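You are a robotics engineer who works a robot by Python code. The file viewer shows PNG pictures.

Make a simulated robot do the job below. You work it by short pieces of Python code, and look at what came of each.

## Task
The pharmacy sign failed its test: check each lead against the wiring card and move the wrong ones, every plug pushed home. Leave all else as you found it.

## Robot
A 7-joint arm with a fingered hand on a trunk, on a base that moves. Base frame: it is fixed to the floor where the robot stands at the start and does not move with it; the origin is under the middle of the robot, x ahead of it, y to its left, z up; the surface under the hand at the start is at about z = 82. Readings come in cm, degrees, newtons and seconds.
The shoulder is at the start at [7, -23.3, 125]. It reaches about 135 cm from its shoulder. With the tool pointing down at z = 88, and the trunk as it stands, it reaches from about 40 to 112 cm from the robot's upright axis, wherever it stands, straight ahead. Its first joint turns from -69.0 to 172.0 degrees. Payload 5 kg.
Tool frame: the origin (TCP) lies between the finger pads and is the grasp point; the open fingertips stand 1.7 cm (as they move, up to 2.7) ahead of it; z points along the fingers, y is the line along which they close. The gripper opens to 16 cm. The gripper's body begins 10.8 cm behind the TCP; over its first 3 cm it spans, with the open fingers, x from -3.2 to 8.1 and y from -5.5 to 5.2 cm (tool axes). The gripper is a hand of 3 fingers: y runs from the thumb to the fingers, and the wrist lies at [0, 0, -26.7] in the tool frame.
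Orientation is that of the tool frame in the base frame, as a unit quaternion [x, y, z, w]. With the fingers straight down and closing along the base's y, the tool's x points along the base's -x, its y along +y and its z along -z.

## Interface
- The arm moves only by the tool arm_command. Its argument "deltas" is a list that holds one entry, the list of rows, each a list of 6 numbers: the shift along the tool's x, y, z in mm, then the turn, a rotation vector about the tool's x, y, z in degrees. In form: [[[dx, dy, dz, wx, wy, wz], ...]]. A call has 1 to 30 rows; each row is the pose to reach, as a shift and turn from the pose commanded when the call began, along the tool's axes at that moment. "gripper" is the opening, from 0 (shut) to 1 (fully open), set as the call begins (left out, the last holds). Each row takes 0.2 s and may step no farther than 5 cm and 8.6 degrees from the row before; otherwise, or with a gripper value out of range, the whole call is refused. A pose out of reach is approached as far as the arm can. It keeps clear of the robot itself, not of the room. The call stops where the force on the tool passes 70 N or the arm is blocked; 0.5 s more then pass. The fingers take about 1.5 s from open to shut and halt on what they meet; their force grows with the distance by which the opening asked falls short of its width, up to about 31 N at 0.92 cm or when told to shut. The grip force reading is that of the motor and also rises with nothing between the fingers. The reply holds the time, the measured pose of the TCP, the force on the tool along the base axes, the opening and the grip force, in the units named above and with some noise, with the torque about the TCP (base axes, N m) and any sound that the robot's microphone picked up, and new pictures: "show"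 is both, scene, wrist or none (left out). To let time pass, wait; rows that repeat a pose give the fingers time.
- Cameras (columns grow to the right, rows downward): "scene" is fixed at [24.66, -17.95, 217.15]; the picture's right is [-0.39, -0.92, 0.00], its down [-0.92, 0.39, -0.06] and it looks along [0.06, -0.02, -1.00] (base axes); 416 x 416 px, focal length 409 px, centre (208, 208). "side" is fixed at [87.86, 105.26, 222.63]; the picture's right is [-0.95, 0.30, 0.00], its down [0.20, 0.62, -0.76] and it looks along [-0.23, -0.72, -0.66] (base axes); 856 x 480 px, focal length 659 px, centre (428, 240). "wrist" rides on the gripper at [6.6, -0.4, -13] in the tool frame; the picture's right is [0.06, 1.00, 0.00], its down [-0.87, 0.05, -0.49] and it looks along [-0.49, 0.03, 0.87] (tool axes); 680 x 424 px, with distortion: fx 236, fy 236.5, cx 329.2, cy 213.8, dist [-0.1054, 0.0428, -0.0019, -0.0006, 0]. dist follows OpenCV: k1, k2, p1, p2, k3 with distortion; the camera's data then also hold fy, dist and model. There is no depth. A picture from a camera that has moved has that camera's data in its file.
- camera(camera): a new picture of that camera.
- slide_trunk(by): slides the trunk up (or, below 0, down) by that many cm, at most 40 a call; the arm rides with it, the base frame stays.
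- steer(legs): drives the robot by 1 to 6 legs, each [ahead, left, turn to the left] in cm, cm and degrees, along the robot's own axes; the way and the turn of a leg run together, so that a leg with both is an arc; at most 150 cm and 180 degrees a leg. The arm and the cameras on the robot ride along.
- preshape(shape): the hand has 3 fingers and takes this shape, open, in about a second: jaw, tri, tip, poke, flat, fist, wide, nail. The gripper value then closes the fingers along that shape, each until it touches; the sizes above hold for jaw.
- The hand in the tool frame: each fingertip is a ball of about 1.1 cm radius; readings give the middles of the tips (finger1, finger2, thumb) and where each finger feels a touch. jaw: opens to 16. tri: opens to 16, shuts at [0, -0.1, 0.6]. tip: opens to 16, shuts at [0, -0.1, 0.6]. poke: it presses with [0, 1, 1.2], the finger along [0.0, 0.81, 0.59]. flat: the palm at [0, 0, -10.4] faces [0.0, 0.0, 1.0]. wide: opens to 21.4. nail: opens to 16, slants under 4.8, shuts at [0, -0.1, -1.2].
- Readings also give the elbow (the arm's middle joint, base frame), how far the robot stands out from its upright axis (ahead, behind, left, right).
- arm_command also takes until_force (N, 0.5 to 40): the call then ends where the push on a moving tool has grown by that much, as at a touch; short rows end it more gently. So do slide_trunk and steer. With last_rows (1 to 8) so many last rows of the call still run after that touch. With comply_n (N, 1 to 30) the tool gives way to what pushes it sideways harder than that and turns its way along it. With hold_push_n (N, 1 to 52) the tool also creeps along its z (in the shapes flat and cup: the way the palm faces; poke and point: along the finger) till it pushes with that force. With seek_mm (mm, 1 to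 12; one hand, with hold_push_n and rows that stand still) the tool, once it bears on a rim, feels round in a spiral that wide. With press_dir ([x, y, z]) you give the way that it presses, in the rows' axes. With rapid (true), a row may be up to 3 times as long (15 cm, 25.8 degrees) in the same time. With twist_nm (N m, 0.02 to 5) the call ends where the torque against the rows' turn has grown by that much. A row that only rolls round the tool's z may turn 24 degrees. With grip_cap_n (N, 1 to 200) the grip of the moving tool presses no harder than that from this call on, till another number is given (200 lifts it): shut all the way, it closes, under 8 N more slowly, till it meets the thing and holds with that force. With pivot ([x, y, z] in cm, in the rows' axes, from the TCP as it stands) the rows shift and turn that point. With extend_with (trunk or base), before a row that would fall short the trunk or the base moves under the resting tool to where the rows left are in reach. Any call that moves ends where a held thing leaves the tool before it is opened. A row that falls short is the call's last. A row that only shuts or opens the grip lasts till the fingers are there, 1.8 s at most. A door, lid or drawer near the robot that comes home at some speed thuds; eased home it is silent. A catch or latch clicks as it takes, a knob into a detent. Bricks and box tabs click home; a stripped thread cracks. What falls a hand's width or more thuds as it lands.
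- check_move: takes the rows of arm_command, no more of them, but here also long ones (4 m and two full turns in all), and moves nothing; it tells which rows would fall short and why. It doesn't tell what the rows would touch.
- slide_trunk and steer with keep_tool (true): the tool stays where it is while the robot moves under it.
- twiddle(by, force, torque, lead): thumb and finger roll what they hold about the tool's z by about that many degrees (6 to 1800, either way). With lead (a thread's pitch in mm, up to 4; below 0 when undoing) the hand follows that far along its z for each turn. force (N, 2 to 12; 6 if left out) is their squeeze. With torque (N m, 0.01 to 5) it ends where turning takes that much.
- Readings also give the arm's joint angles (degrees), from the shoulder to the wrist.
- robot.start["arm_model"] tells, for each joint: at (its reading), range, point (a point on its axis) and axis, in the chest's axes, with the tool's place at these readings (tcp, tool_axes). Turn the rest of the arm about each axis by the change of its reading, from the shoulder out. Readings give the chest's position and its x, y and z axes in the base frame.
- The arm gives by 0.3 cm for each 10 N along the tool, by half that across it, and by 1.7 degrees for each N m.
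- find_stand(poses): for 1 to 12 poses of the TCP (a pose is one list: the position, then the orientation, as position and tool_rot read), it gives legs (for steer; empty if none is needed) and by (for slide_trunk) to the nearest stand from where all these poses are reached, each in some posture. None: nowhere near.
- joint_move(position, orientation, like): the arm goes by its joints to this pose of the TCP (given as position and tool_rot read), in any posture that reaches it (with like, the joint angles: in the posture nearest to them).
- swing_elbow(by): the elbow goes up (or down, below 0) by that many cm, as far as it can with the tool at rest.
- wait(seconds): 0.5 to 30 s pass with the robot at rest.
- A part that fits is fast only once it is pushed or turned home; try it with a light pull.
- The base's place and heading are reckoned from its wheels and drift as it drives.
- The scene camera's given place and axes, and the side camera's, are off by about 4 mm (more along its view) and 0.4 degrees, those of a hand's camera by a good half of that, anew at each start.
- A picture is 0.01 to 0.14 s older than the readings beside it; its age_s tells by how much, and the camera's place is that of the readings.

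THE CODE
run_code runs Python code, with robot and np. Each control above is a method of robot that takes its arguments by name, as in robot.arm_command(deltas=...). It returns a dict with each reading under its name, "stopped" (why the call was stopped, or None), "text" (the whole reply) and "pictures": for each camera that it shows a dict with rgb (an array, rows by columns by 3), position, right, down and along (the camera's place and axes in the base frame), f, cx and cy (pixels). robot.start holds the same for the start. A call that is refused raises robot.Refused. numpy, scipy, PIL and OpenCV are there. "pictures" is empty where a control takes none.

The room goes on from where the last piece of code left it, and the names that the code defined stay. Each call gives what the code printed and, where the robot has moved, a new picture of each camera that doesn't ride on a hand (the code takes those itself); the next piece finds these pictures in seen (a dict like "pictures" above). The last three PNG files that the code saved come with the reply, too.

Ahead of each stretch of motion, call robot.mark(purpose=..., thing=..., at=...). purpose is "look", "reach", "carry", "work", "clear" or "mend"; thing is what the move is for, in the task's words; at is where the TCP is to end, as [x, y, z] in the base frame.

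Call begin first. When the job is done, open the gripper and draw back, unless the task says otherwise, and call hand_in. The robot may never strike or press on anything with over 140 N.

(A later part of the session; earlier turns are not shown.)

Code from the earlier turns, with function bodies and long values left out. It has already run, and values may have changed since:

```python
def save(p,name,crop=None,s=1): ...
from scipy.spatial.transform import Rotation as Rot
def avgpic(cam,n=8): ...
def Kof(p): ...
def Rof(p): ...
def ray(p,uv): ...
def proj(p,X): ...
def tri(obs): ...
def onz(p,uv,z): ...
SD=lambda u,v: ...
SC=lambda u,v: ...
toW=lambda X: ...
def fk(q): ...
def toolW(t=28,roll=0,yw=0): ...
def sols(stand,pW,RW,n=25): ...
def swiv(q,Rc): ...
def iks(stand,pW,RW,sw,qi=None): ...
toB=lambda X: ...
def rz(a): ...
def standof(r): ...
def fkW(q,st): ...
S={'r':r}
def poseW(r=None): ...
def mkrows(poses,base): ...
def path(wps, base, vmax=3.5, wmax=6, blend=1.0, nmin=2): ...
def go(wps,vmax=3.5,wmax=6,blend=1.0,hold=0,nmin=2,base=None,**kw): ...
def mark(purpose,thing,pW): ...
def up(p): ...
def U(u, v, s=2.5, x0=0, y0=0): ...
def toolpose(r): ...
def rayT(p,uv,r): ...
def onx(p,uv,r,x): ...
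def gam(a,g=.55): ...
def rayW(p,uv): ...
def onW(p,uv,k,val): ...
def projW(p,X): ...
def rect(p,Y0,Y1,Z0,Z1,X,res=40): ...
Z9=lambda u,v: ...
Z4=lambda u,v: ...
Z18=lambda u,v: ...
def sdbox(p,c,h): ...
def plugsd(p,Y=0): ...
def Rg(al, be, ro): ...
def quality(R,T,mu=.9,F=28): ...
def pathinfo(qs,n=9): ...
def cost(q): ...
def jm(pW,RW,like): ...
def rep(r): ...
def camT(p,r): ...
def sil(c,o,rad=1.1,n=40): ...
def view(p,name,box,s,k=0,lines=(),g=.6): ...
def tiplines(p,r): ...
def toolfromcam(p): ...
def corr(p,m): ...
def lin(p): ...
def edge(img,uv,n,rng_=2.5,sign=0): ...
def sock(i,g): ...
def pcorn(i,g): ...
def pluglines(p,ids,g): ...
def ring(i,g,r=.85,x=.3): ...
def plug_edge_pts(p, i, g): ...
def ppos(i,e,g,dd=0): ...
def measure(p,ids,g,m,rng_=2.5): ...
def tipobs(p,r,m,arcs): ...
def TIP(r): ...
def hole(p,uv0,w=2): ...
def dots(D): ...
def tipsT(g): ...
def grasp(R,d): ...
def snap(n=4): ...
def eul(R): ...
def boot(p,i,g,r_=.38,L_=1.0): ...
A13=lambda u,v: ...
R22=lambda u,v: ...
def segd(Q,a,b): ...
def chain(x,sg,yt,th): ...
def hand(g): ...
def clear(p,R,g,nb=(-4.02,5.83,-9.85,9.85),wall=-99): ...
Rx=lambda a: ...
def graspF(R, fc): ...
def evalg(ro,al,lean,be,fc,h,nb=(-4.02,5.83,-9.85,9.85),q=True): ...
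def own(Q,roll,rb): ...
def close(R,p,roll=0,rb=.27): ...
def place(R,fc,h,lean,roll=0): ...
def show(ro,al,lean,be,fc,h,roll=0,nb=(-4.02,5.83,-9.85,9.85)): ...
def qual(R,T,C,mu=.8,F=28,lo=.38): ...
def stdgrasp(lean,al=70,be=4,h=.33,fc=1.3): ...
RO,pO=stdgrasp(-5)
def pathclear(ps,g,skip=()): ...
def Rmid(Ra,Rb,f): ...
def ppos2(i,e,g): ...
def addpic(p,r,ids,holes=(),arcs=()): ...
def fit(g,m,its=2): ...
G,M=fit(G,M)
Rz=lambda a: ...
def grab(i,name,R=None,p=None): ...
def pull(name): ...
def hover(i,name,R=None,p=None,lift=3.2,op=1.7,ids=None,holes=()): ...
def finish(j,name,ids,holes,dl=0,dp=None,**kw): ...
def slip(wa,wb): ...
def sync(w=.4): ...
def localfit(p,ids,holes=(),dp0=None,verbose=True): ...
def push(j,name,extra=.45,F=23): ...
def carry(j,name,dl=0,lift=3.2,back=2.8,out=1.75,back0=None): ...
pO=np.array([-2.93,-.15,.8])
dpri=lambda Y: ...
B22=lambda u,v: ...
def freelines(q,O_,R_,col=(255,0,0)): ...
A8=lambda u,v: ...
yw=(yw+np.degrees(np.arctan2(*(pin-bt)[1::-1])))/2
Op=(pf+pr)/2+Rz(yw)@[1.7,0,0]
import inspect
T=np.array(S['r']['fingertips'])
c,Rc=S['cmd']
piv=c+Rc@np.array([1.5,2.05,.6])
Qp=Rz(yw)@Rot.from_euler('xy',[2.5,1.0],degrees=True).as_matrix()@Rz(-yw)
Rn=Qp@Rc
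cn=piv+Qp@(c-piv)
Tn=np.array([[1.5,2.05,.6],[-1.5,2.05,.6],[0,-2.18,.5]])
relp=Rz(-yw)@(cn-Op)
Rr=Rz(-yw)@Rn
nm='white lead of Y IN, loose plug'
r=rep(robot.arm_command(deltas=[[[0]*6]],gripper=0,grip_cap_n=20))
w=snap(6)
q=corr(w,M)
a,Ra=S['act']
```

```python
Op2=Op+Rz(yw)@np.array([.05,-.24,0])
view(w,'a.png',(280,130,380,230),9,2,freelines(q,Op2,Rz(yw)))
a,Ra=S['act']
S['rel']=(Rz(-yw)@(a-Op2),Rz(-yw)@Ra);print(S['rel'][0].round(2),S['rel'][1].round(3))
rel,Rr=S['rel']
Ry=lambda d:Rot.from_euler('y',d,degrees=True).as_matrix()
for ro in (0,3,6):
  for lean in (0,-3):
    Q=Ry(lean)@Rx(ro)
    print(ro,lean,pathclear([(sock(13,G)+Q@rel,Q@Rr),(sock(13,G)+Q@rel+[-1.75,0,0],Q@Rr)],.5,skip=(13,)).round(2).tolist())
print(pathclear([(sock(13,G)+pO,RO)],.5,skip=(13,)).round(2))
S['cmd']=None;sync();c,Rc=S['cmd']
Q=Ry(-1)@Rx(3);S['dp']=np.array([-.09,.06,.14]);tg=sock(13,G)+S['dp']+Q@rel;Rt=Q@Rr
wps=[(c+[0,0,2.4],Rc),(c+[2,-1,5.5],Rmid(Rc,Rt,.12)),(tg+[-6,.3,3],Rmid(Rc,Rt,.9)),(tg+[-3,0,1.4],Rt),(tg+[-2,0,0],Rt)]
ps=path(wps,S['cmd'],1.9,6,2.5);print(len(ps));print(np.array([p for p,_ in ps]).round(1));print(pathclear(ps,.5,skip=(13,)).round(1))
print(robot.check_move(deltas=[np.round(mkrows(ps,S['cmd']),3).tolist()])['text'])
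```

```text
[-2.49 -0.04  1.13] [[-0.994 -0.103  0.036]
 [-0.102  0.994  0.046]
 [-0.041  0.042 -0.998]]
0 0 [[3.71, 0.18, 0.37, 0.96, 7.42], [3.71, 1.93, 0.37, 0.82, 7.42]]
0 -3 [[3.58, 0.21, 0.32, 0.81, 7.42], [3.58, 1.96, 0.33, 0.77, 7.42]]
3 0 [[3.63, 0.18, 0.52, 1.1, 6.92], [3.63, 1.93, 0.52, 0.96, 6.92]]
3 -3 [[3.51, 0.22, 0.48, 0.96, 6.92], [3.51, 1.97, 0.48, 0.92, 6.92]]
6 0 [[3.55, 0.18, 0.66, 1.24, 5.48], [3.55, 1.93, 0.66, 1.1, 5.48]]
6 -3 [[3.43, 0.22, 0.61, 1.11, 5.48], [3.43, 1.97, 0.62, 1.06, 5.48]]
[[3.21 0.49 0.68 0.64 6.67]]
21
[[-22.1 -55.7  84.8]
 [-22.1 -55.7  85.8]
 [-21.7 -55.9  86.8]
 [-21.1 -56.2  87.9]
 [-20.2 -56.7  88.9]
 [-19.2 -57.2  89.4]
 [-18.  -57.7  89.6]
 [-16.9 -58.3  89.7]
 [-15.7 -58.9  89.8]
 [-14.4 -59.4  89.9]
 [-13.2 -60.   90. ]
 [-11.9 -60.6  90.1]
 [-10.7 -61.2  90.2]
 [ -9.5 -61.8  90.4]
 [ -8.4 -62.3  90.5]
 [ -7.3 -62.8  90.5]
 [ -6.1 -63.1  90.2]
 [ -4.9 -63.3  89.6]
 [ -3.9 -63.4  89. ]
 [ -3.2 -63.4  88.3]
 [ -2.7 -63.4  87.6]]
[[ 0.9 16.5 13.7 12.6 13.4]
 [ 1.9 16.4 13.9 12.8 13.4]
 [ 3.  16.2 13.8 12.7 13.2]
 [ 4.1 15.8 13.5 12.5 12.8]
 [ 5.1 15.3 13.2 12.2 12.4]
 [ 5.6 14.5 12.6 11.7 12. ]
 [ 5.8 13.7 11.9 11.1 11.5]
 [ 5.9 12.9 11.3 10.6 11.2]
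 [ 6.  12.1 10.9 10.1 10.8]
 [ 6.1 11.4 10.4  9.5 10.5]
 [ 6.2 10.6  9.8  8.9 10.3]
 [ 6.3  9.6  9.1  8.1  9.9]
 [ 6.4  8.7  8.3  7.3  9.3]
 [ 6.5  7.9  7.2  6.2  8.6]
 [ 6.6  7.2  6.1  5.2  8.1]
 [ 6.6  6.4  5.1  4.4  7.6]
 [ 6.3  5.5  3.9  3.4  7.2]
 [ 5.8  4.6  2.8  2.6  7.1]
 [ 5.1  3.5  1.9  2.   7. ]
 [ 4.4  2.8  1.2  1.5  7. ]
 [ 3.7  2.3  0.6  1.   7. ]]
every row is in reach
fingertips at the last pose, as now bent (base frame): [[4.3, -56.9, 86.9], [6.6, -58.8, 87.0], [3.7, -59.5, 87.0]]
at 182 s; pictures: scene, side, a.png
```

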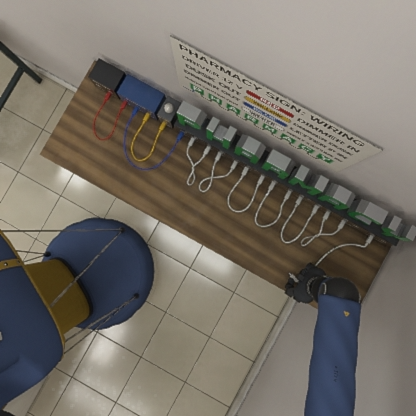

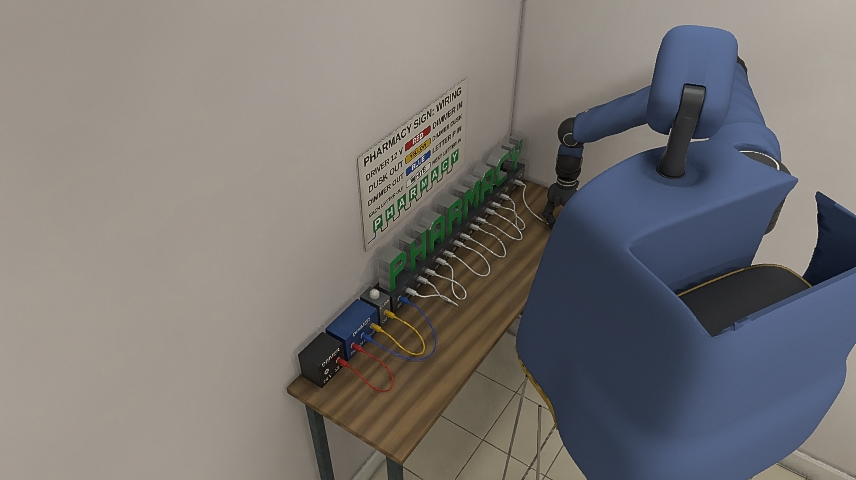

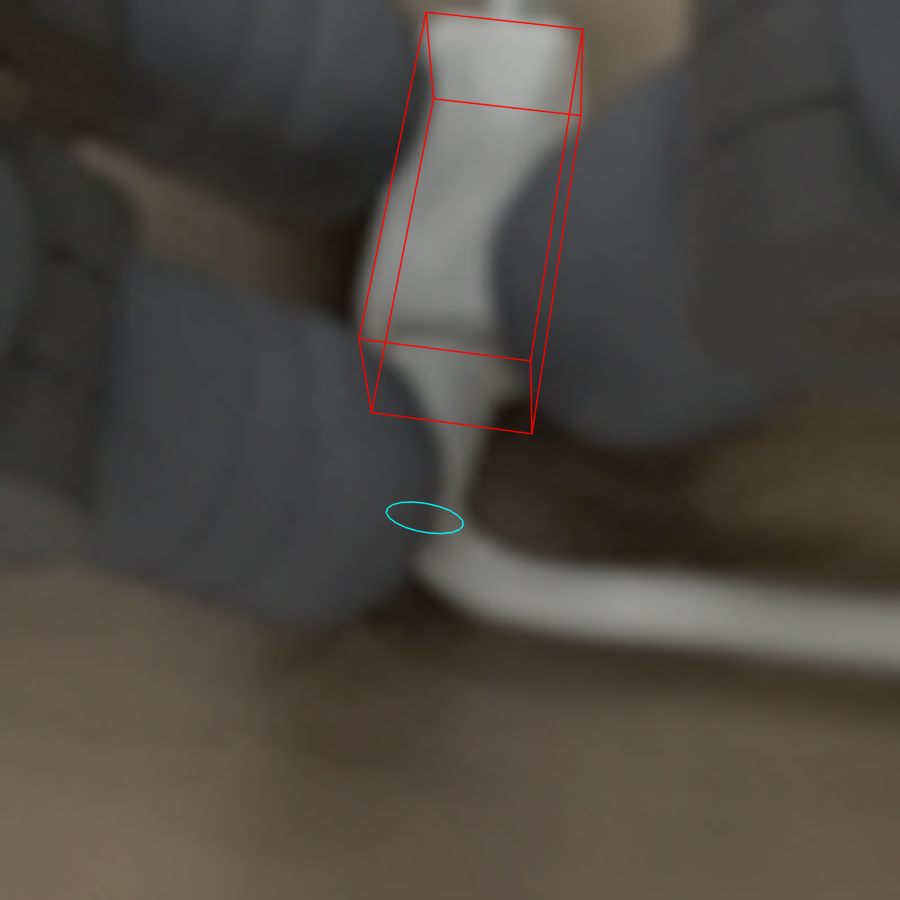

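```python
nm='white lead to C OUT'
S['ins']=(Q@rel,Rt)
mark('carry',nm,wps[-1][0])
r=go(wps,1.9,6,2.5)
print([l for l in r['text'].split('\n') if l.startswith('touch')])
w=snap(8);sync();sh,cc=slip(S['wg'],w);print('slip',sh,cc)
a,Ra=S['act'];q=corr(w,M)
Rpl=Ra@Rr.T;Opl=a-Rpl@rel
g=G.copy();g[:3]+=S['dp']
view(w,'a.png',(250,150,400,270),6,2,freelines(q,Opl,Rpl)+[(projW(q,ring(13,g)),(0,255,0))]+pluglines(q,[12,14],g))
view(w,'b.png',(250,150,400,270),6,2)
view(w,'c.png',(0,0,680,424),2,2)
```

```text
t 186.8 stop None p [ -2.66 -63.58  87.49] al/be/ro [  83.9   61.5 -124.3] F [-0.5  0.4 -0.8] M [0.01 0.01 0.03] open 0.0 grip 19.7 elb [-43. -55. 141.] q [81, 32, -109, 53, -64, 13, -10] tips [[1.49, 0.42, 0.35], [-1.53, 0.98, 0.62], [0.03, -0.59, 0.14]]
   > touch: [-, [-0.9, 0.71, 1.74], -]
['touch: [-, [-0.9, 0.71, 1.74], -]']
   act-cmd [ 0.01 -0.2  -0.1 ] [-0.2  0.2  0. ]
slip [-4.6  4. ] 0.2493690699338913
at 187 s; pictures: scene, side, a.png, b.png, c.png
```

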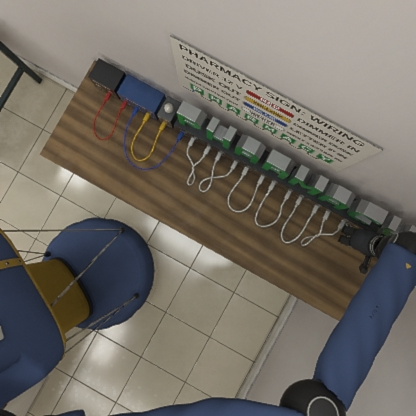

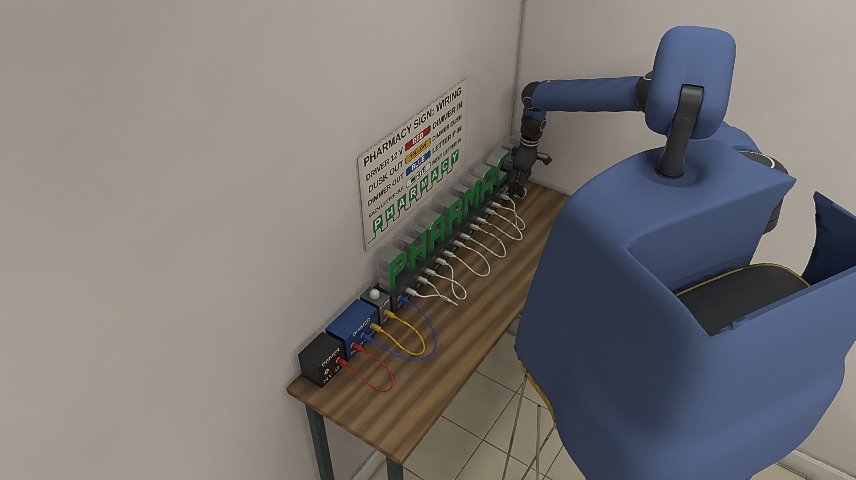

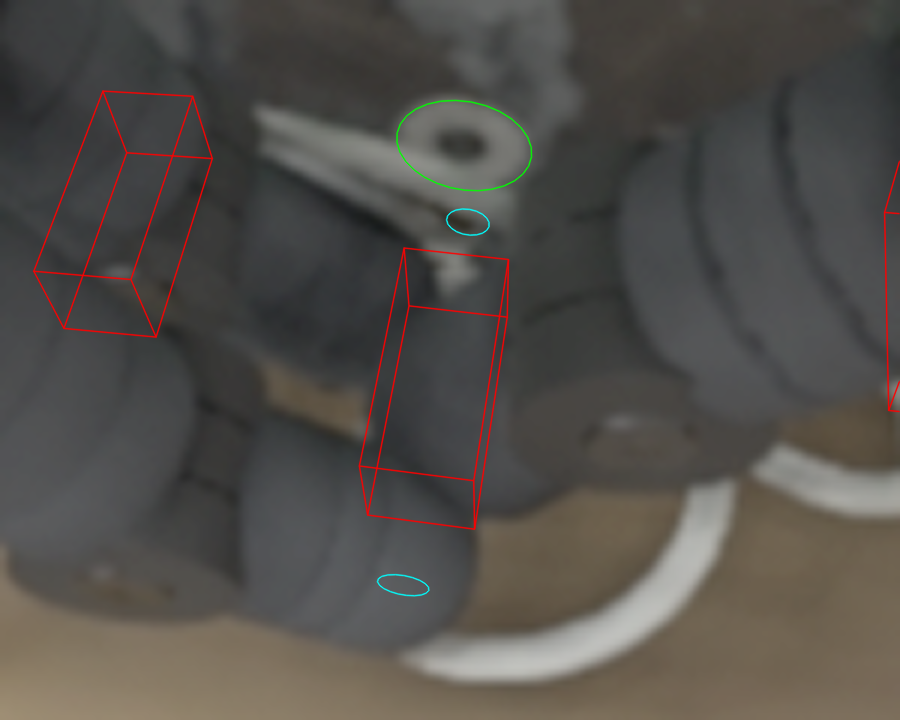

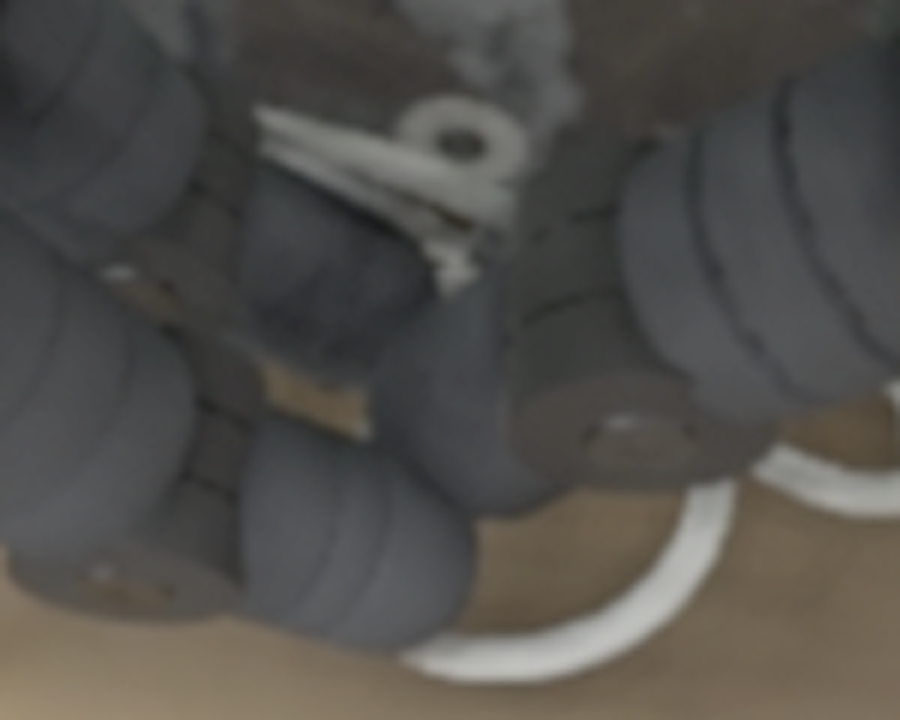

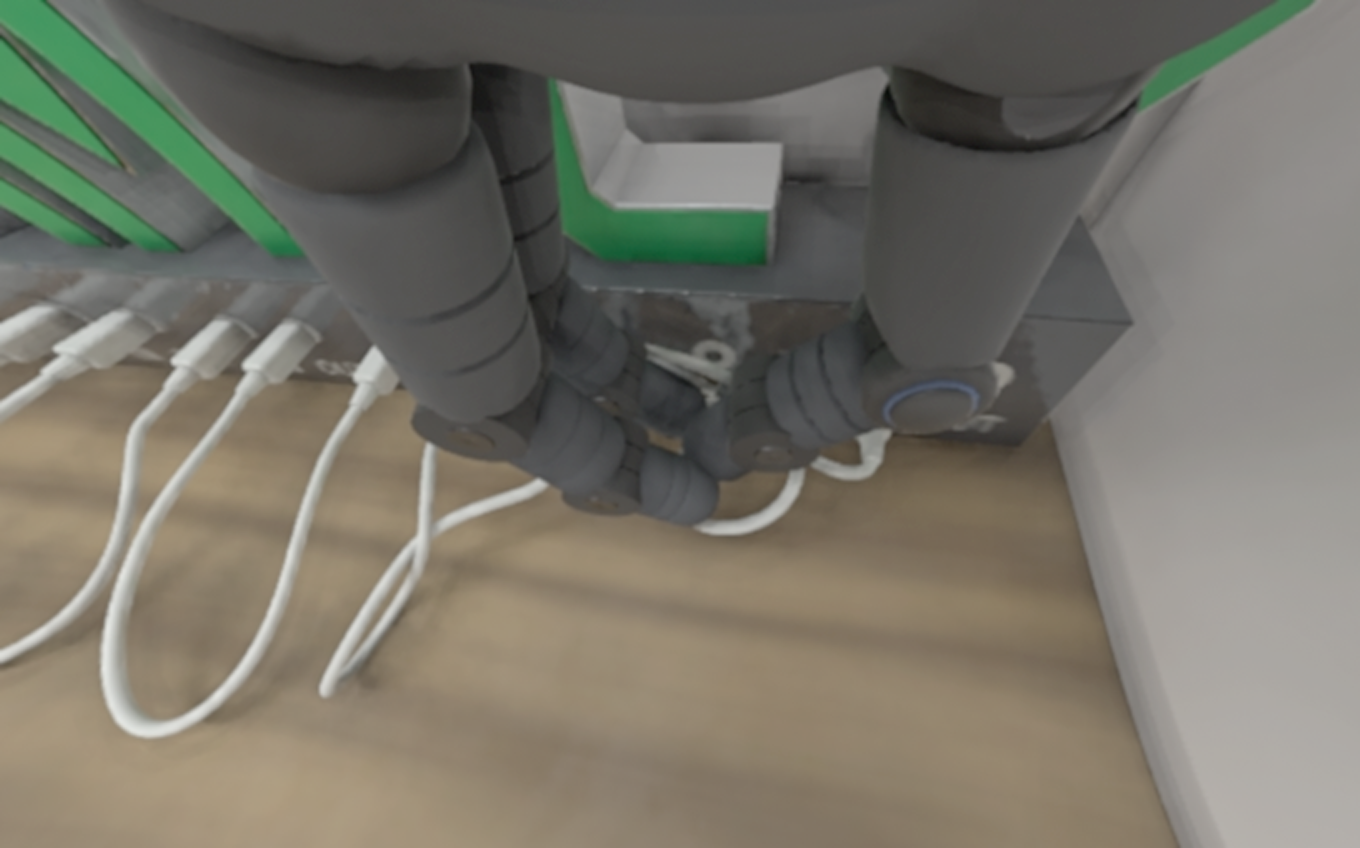

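```python
print(r['text'])
sc=avgpic('scene',8);sd=avgpic('side',8)
view(sc,'a.png',(290,170,416,300),8,0)
view(sd,'b.png',(470,140,590,250),9,0)
view(w,'c.png',(220,130,460,290),5,2,g=.5)
```

```text
time: 186.8
position: [4.67, -58.87, 87.49]
tool_rot: [0.389, 0.92, 0.029, 0.045]
contact_force: [0.0, 0.6, -0.8]
moment: [0.01, 0.0, 0.03]
opening: 0.0
grip_force: 19.7
shape: tip
fingertips: [[1.49, 0.42, 0.35], [-1.53, 0.98, 0.62], [0.03, -0.59, 0.14]]
touch: [-, [-0.9, 0.71, 1.74], -]
joint angles: [80.6, 31.6, -108.6, 52.9, -63.6, 12.6, -10.5]
elbow: [-13.32, -21.63, 140.72]
joints allow a turn about the tool's z of: [200.0, -180.0]
trunk travel left (down, up): [-89.0, 5.0]
robot x, y, heading: [26.47, 41.03, -80.7]
stands out: [101.0, 28.0, 28.0, 59.2]
chest position: [26.28, 40.11, 149.8]
chest axes: [[0.1583, -0.9874, -0.0056], [0.9874, 0.1583, 0.0043], [-0.0034, -0.0062, 1.0]]
at 187 s; pictures: a.png, b.png, c.png
```

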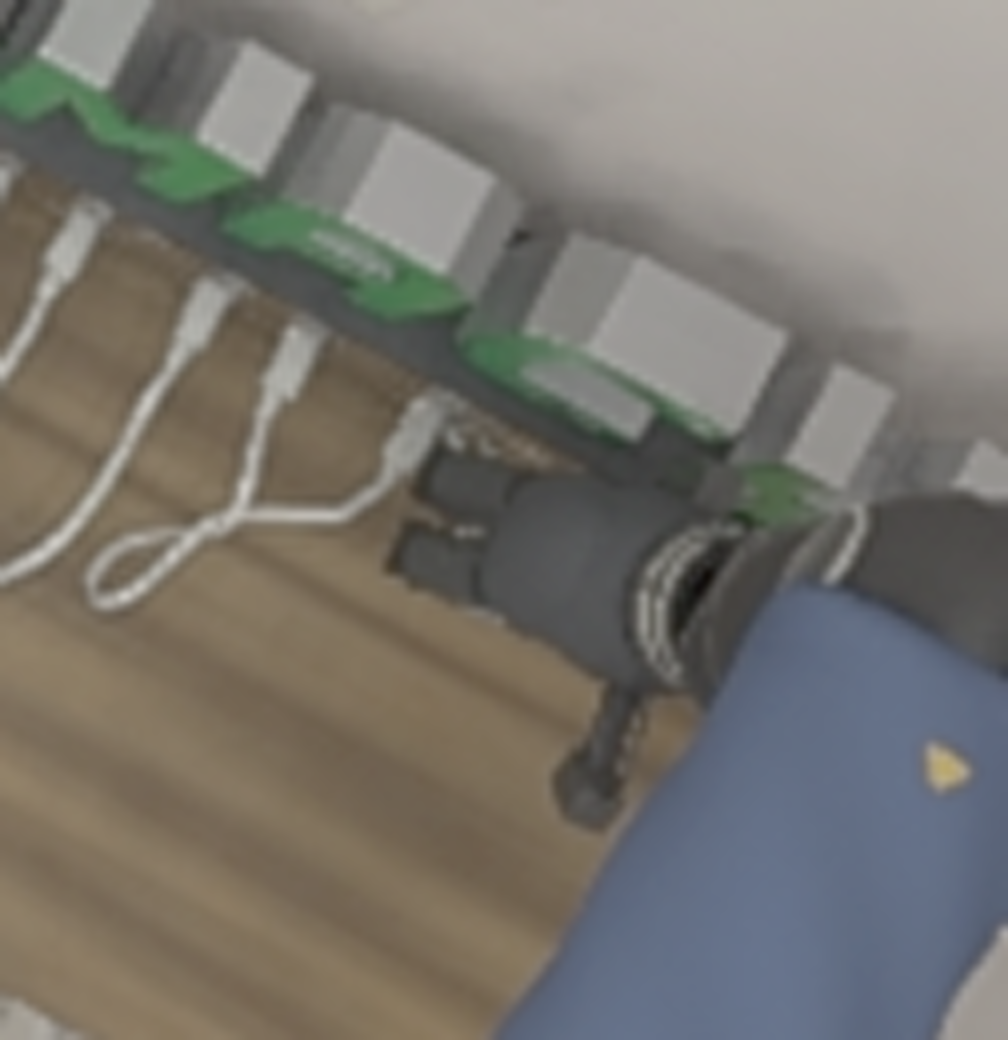

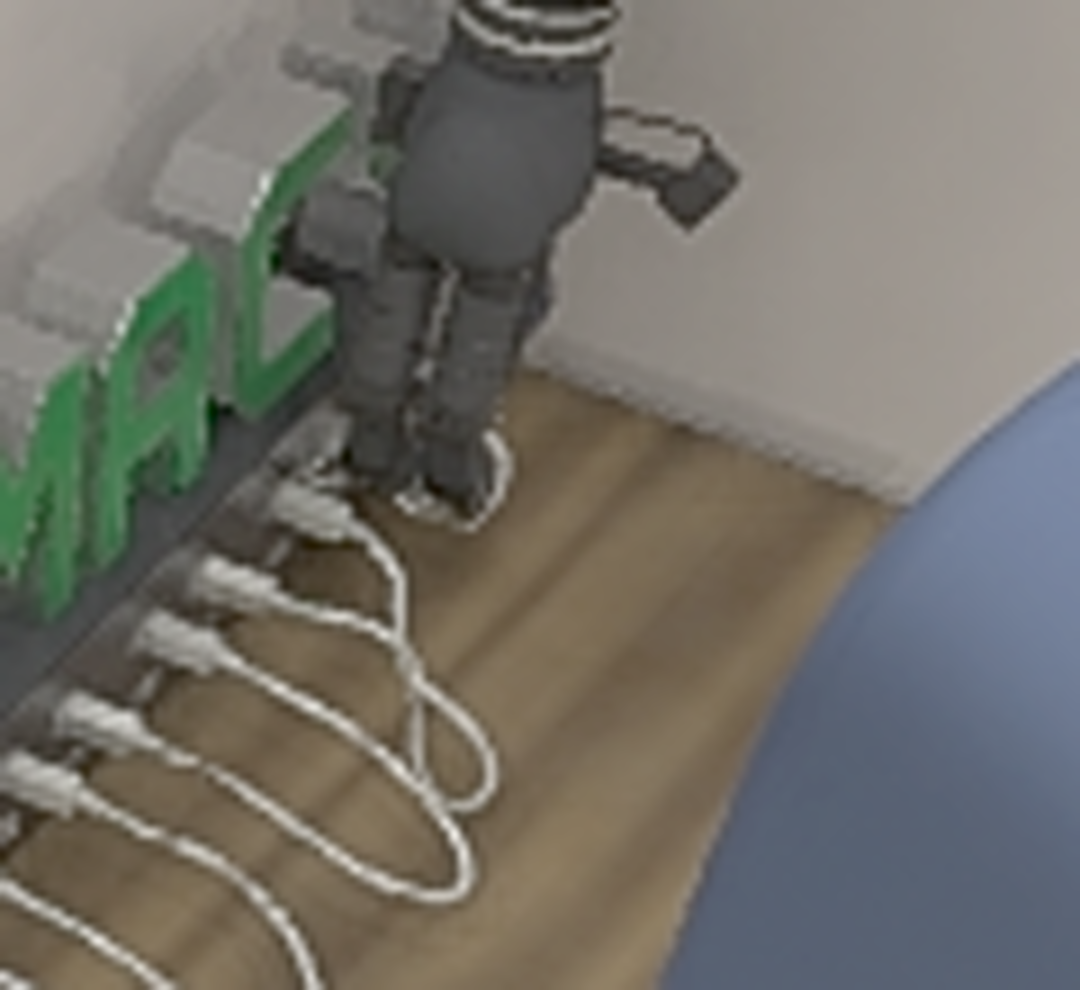

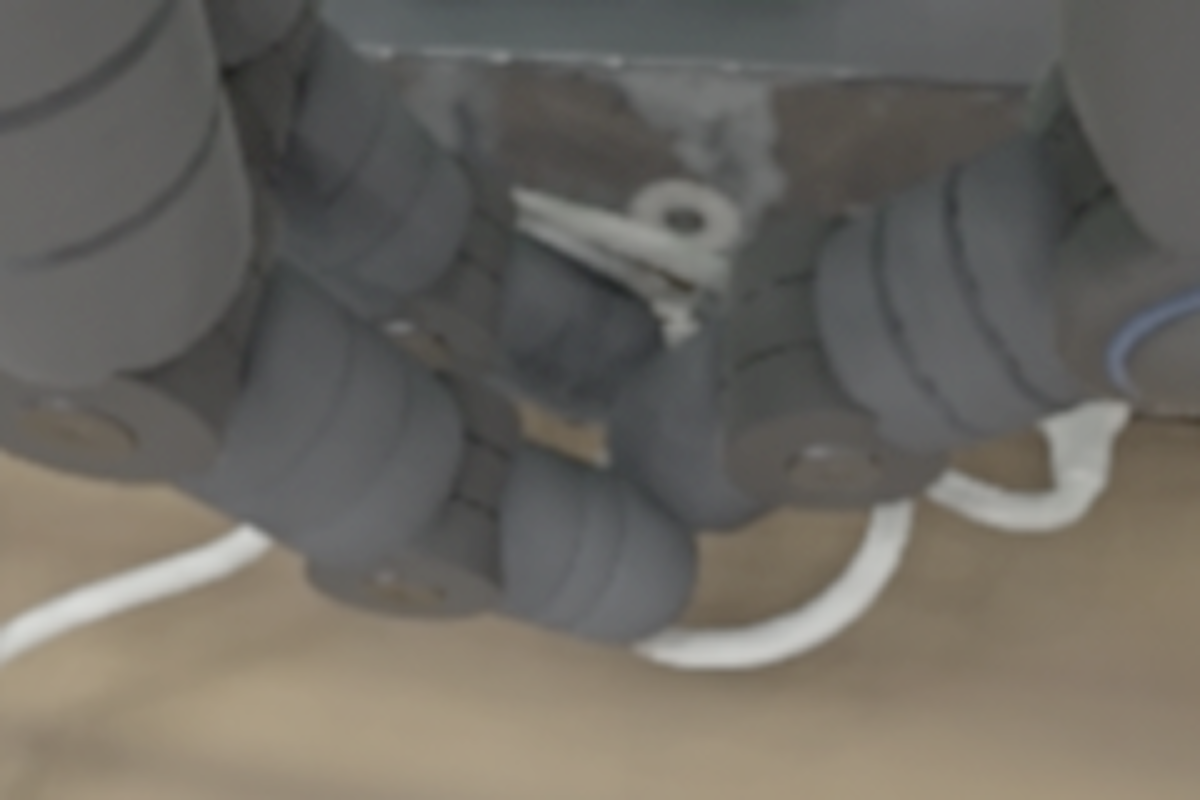

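```python
c,Rc=S['cmd']
nm='dropped white plug for C OUT'
wps=[(c+[-1,0,1.6],Rc),(c+[-3.5,0,5.5],Rc)]
mark('mend',nm,wps[-1][0])
r=go(wps,1.4,6,1.5,gripper=1.9/16)
print([l for l in r['text'].split('\n') if l.startswith('touch')])
w=snap(8);sync()
view(w,'c.png',(0,0,680,424),2,2)
view(w,'b.png',(220,130,460,290),5,2,g=.6)
sd=avgpic('side',8);view(sd,'a.png',(470,140,590,250),9,0)
```

```text
t 188.5 stop None p [ -6.28 -63.61  93.1 ] al/be/ro [  83.9   59.1 -126.7] F [ 0.7 -0.8  0.5] M [ 0.02 -0.02  0.  ] open 1.97 grip 0.1 elb [-48. -58. 144.] q [84, 38, -108, 64, -66, 10, -7] tips [[1.59, 2.01, 0.61], [-1.56, 1.97, 0.61], [-0.11, -2.18, 0.51]]
[]
   act-cmd [-0.12 -0.05 -0.11] [-0.1  0.  -0.1]
at 189 s; pictures: scene, side, c.png, b.png, a.png
```

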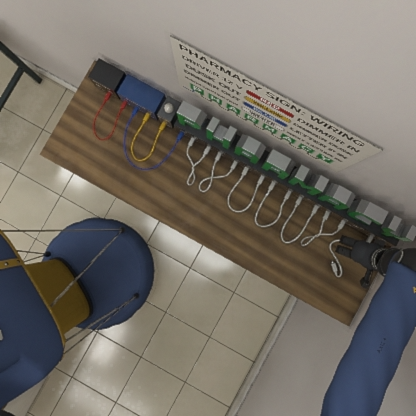

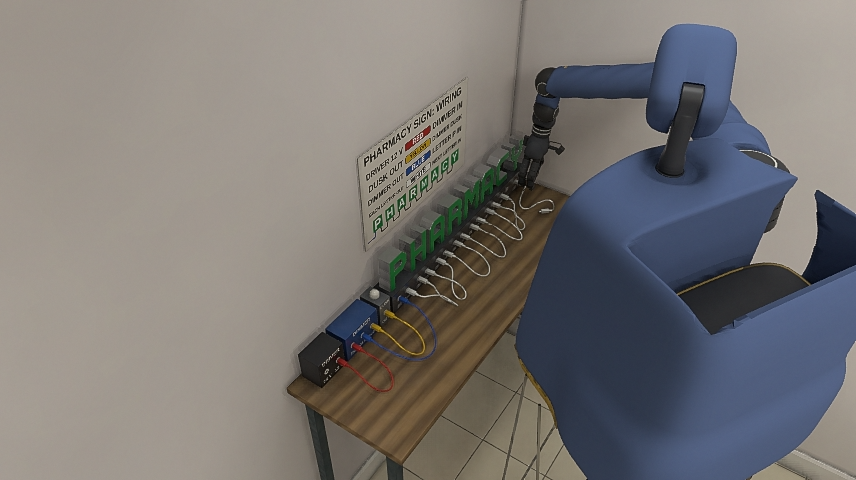

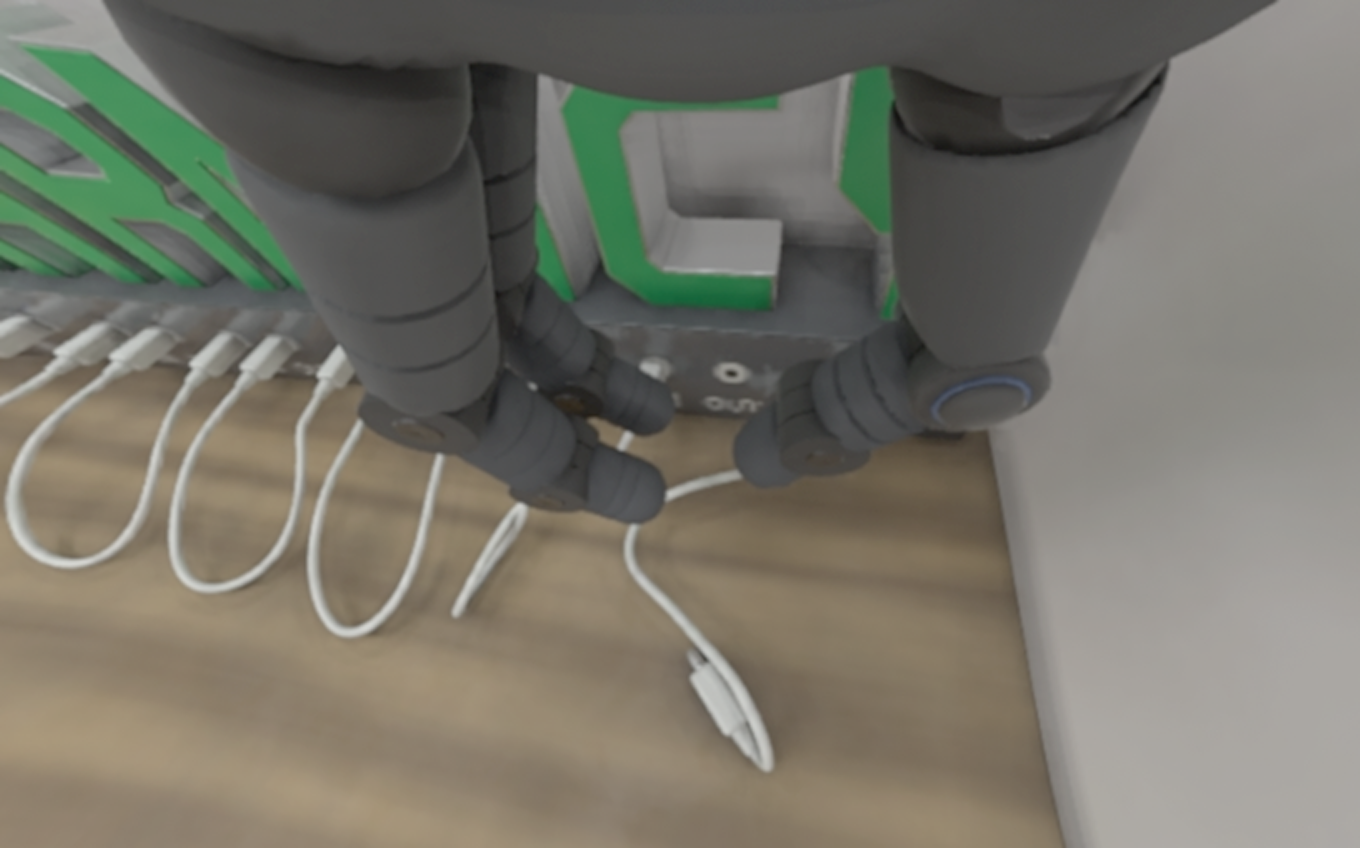

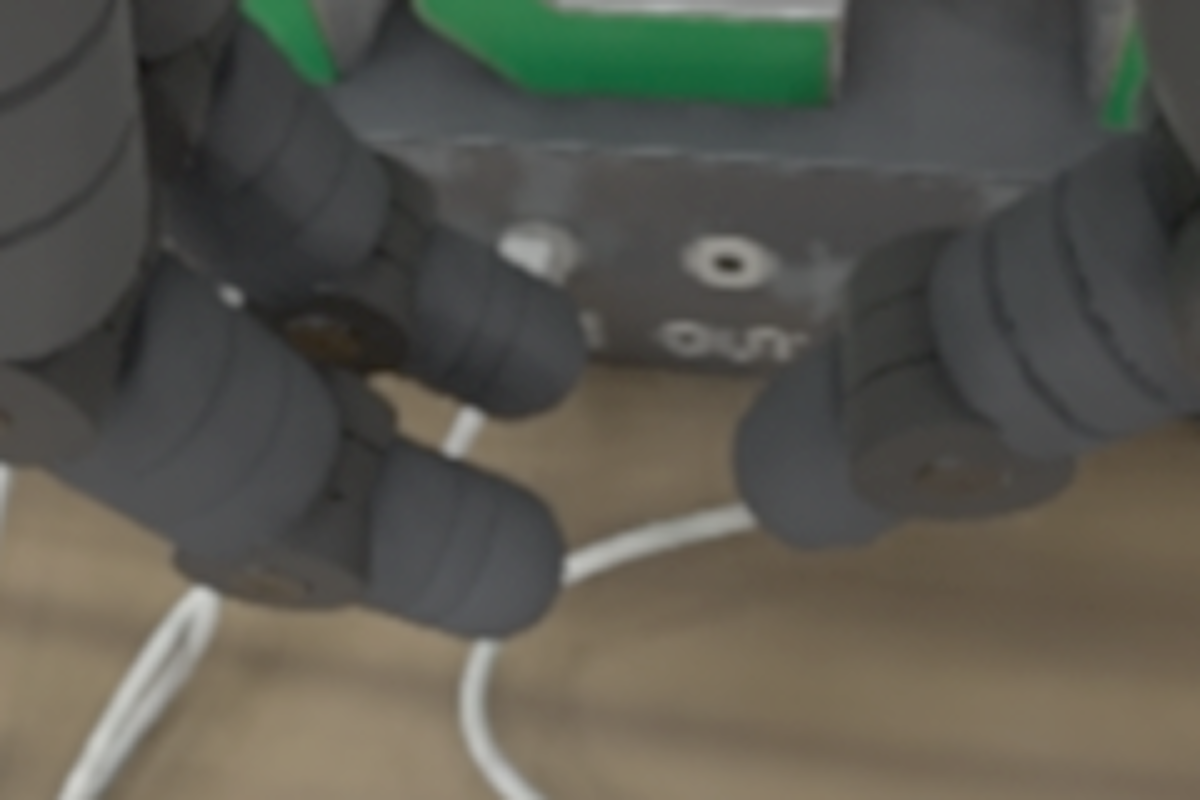

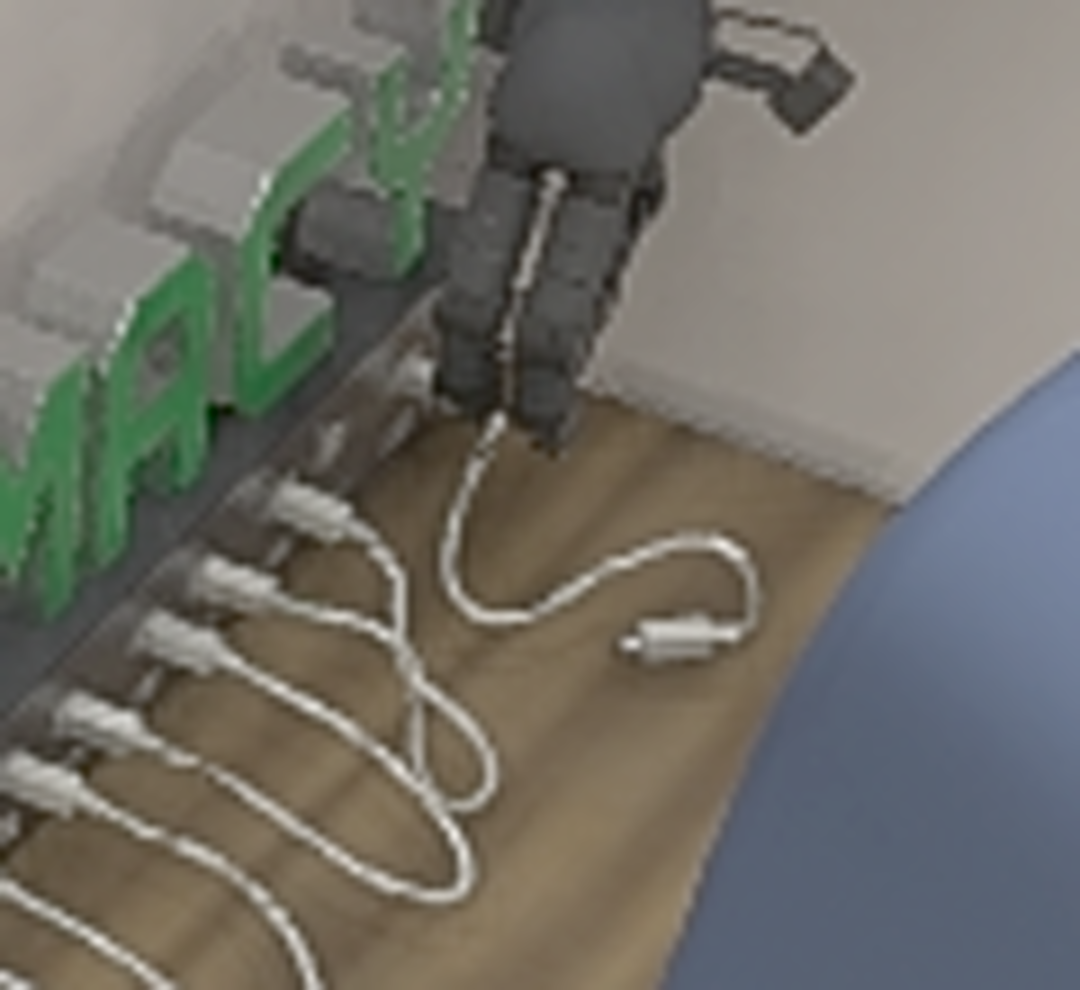

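```python
sc=avgpic('scene',10);sd=avgpic('side',10);w=snap(10)
view(sc,'a.png',(315,230,375,290),16,0)
view(sd,'b.png',(510,180,570,225),20,0)
view(w,'c.png',(280,20,390,190),7,2,g=.7)
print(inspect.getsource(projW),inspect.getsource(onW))
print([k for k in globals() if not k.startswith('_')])
```

```text
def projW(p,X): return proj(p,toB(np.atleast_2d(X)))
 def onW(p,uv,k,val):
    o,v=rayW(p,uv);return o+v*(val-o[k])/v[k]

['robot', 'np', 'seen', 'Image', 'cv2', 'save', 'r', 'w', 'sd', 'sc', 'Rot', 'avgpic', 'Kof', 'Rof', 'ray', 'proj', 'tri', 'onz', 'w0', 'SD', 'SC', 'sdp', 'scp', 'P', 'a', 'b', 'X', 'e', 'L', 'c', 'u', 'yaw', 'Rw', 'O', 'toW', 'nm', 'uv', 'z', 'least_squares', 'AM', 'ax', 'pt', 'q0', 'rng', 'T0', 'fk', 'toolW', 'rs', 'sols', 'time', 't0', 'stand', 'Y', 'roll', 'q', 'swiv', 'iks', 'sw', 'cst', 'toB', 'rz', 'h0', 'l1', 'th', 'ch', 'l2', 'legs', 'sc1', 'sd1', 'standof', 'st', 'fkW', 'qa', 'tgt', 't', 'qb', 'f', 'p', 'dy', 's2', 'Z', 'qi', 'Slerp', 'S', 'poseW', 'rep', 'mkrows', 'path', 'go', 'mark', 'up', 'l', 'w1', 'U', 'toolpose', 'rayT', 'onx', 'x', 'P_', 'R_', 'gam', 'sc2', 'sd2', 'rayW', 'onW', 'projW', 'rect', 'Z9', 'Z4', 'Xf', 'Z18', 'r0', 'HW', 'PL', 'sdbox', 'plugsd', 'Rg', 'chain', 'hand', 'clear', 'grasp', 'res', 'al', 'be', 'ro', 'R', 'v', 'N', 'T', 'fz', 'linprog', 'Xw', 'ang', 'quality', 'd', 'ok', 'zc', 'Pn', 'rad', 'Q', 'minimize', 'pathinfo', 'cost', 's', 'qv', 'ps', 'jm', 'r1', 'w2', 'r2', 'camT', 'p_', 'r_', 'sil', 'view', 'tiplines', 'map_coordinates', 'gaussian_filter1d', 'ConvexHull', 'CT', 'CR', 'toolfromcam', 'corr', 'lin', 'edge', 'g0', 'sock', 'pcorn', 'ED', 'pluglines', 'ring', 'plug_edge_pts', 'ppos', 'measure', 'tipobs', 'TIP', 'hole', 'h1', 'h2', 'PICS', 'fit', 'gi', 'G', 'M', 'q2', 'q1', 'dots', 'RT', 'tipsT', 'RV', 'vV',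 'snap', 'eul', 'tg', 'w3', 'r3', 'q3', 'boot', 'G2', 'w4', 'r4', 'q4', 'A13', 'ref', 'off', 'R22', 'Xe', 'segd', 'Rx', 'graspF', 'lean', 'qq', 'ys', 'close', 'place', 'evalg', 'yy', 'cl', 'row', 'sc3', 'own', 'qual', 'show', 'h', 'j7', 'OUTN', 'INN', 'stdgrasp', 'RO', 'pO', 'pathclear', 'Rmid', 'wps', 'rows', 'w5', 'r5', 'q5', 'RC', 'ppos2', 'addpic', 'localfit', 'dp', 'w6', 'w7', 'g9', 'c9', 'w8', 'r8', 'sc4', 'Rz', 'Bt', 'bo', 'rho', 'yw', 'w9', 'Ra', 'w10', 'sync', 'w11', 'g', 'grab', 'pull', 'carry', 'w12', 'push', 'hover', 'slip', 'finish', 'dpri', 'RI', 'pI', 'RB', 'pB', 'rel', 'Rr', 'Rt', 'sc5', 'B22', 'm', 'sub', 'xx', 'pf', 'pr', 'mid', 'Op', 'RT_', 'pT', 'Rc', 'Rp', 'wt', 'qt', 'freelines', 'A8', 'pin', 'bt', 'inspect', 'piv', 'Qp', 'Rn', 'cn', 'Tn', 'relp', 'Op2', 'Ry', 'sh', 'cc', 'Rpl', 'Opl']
at 189 s; pictures: a.png, b.png, c.png
```

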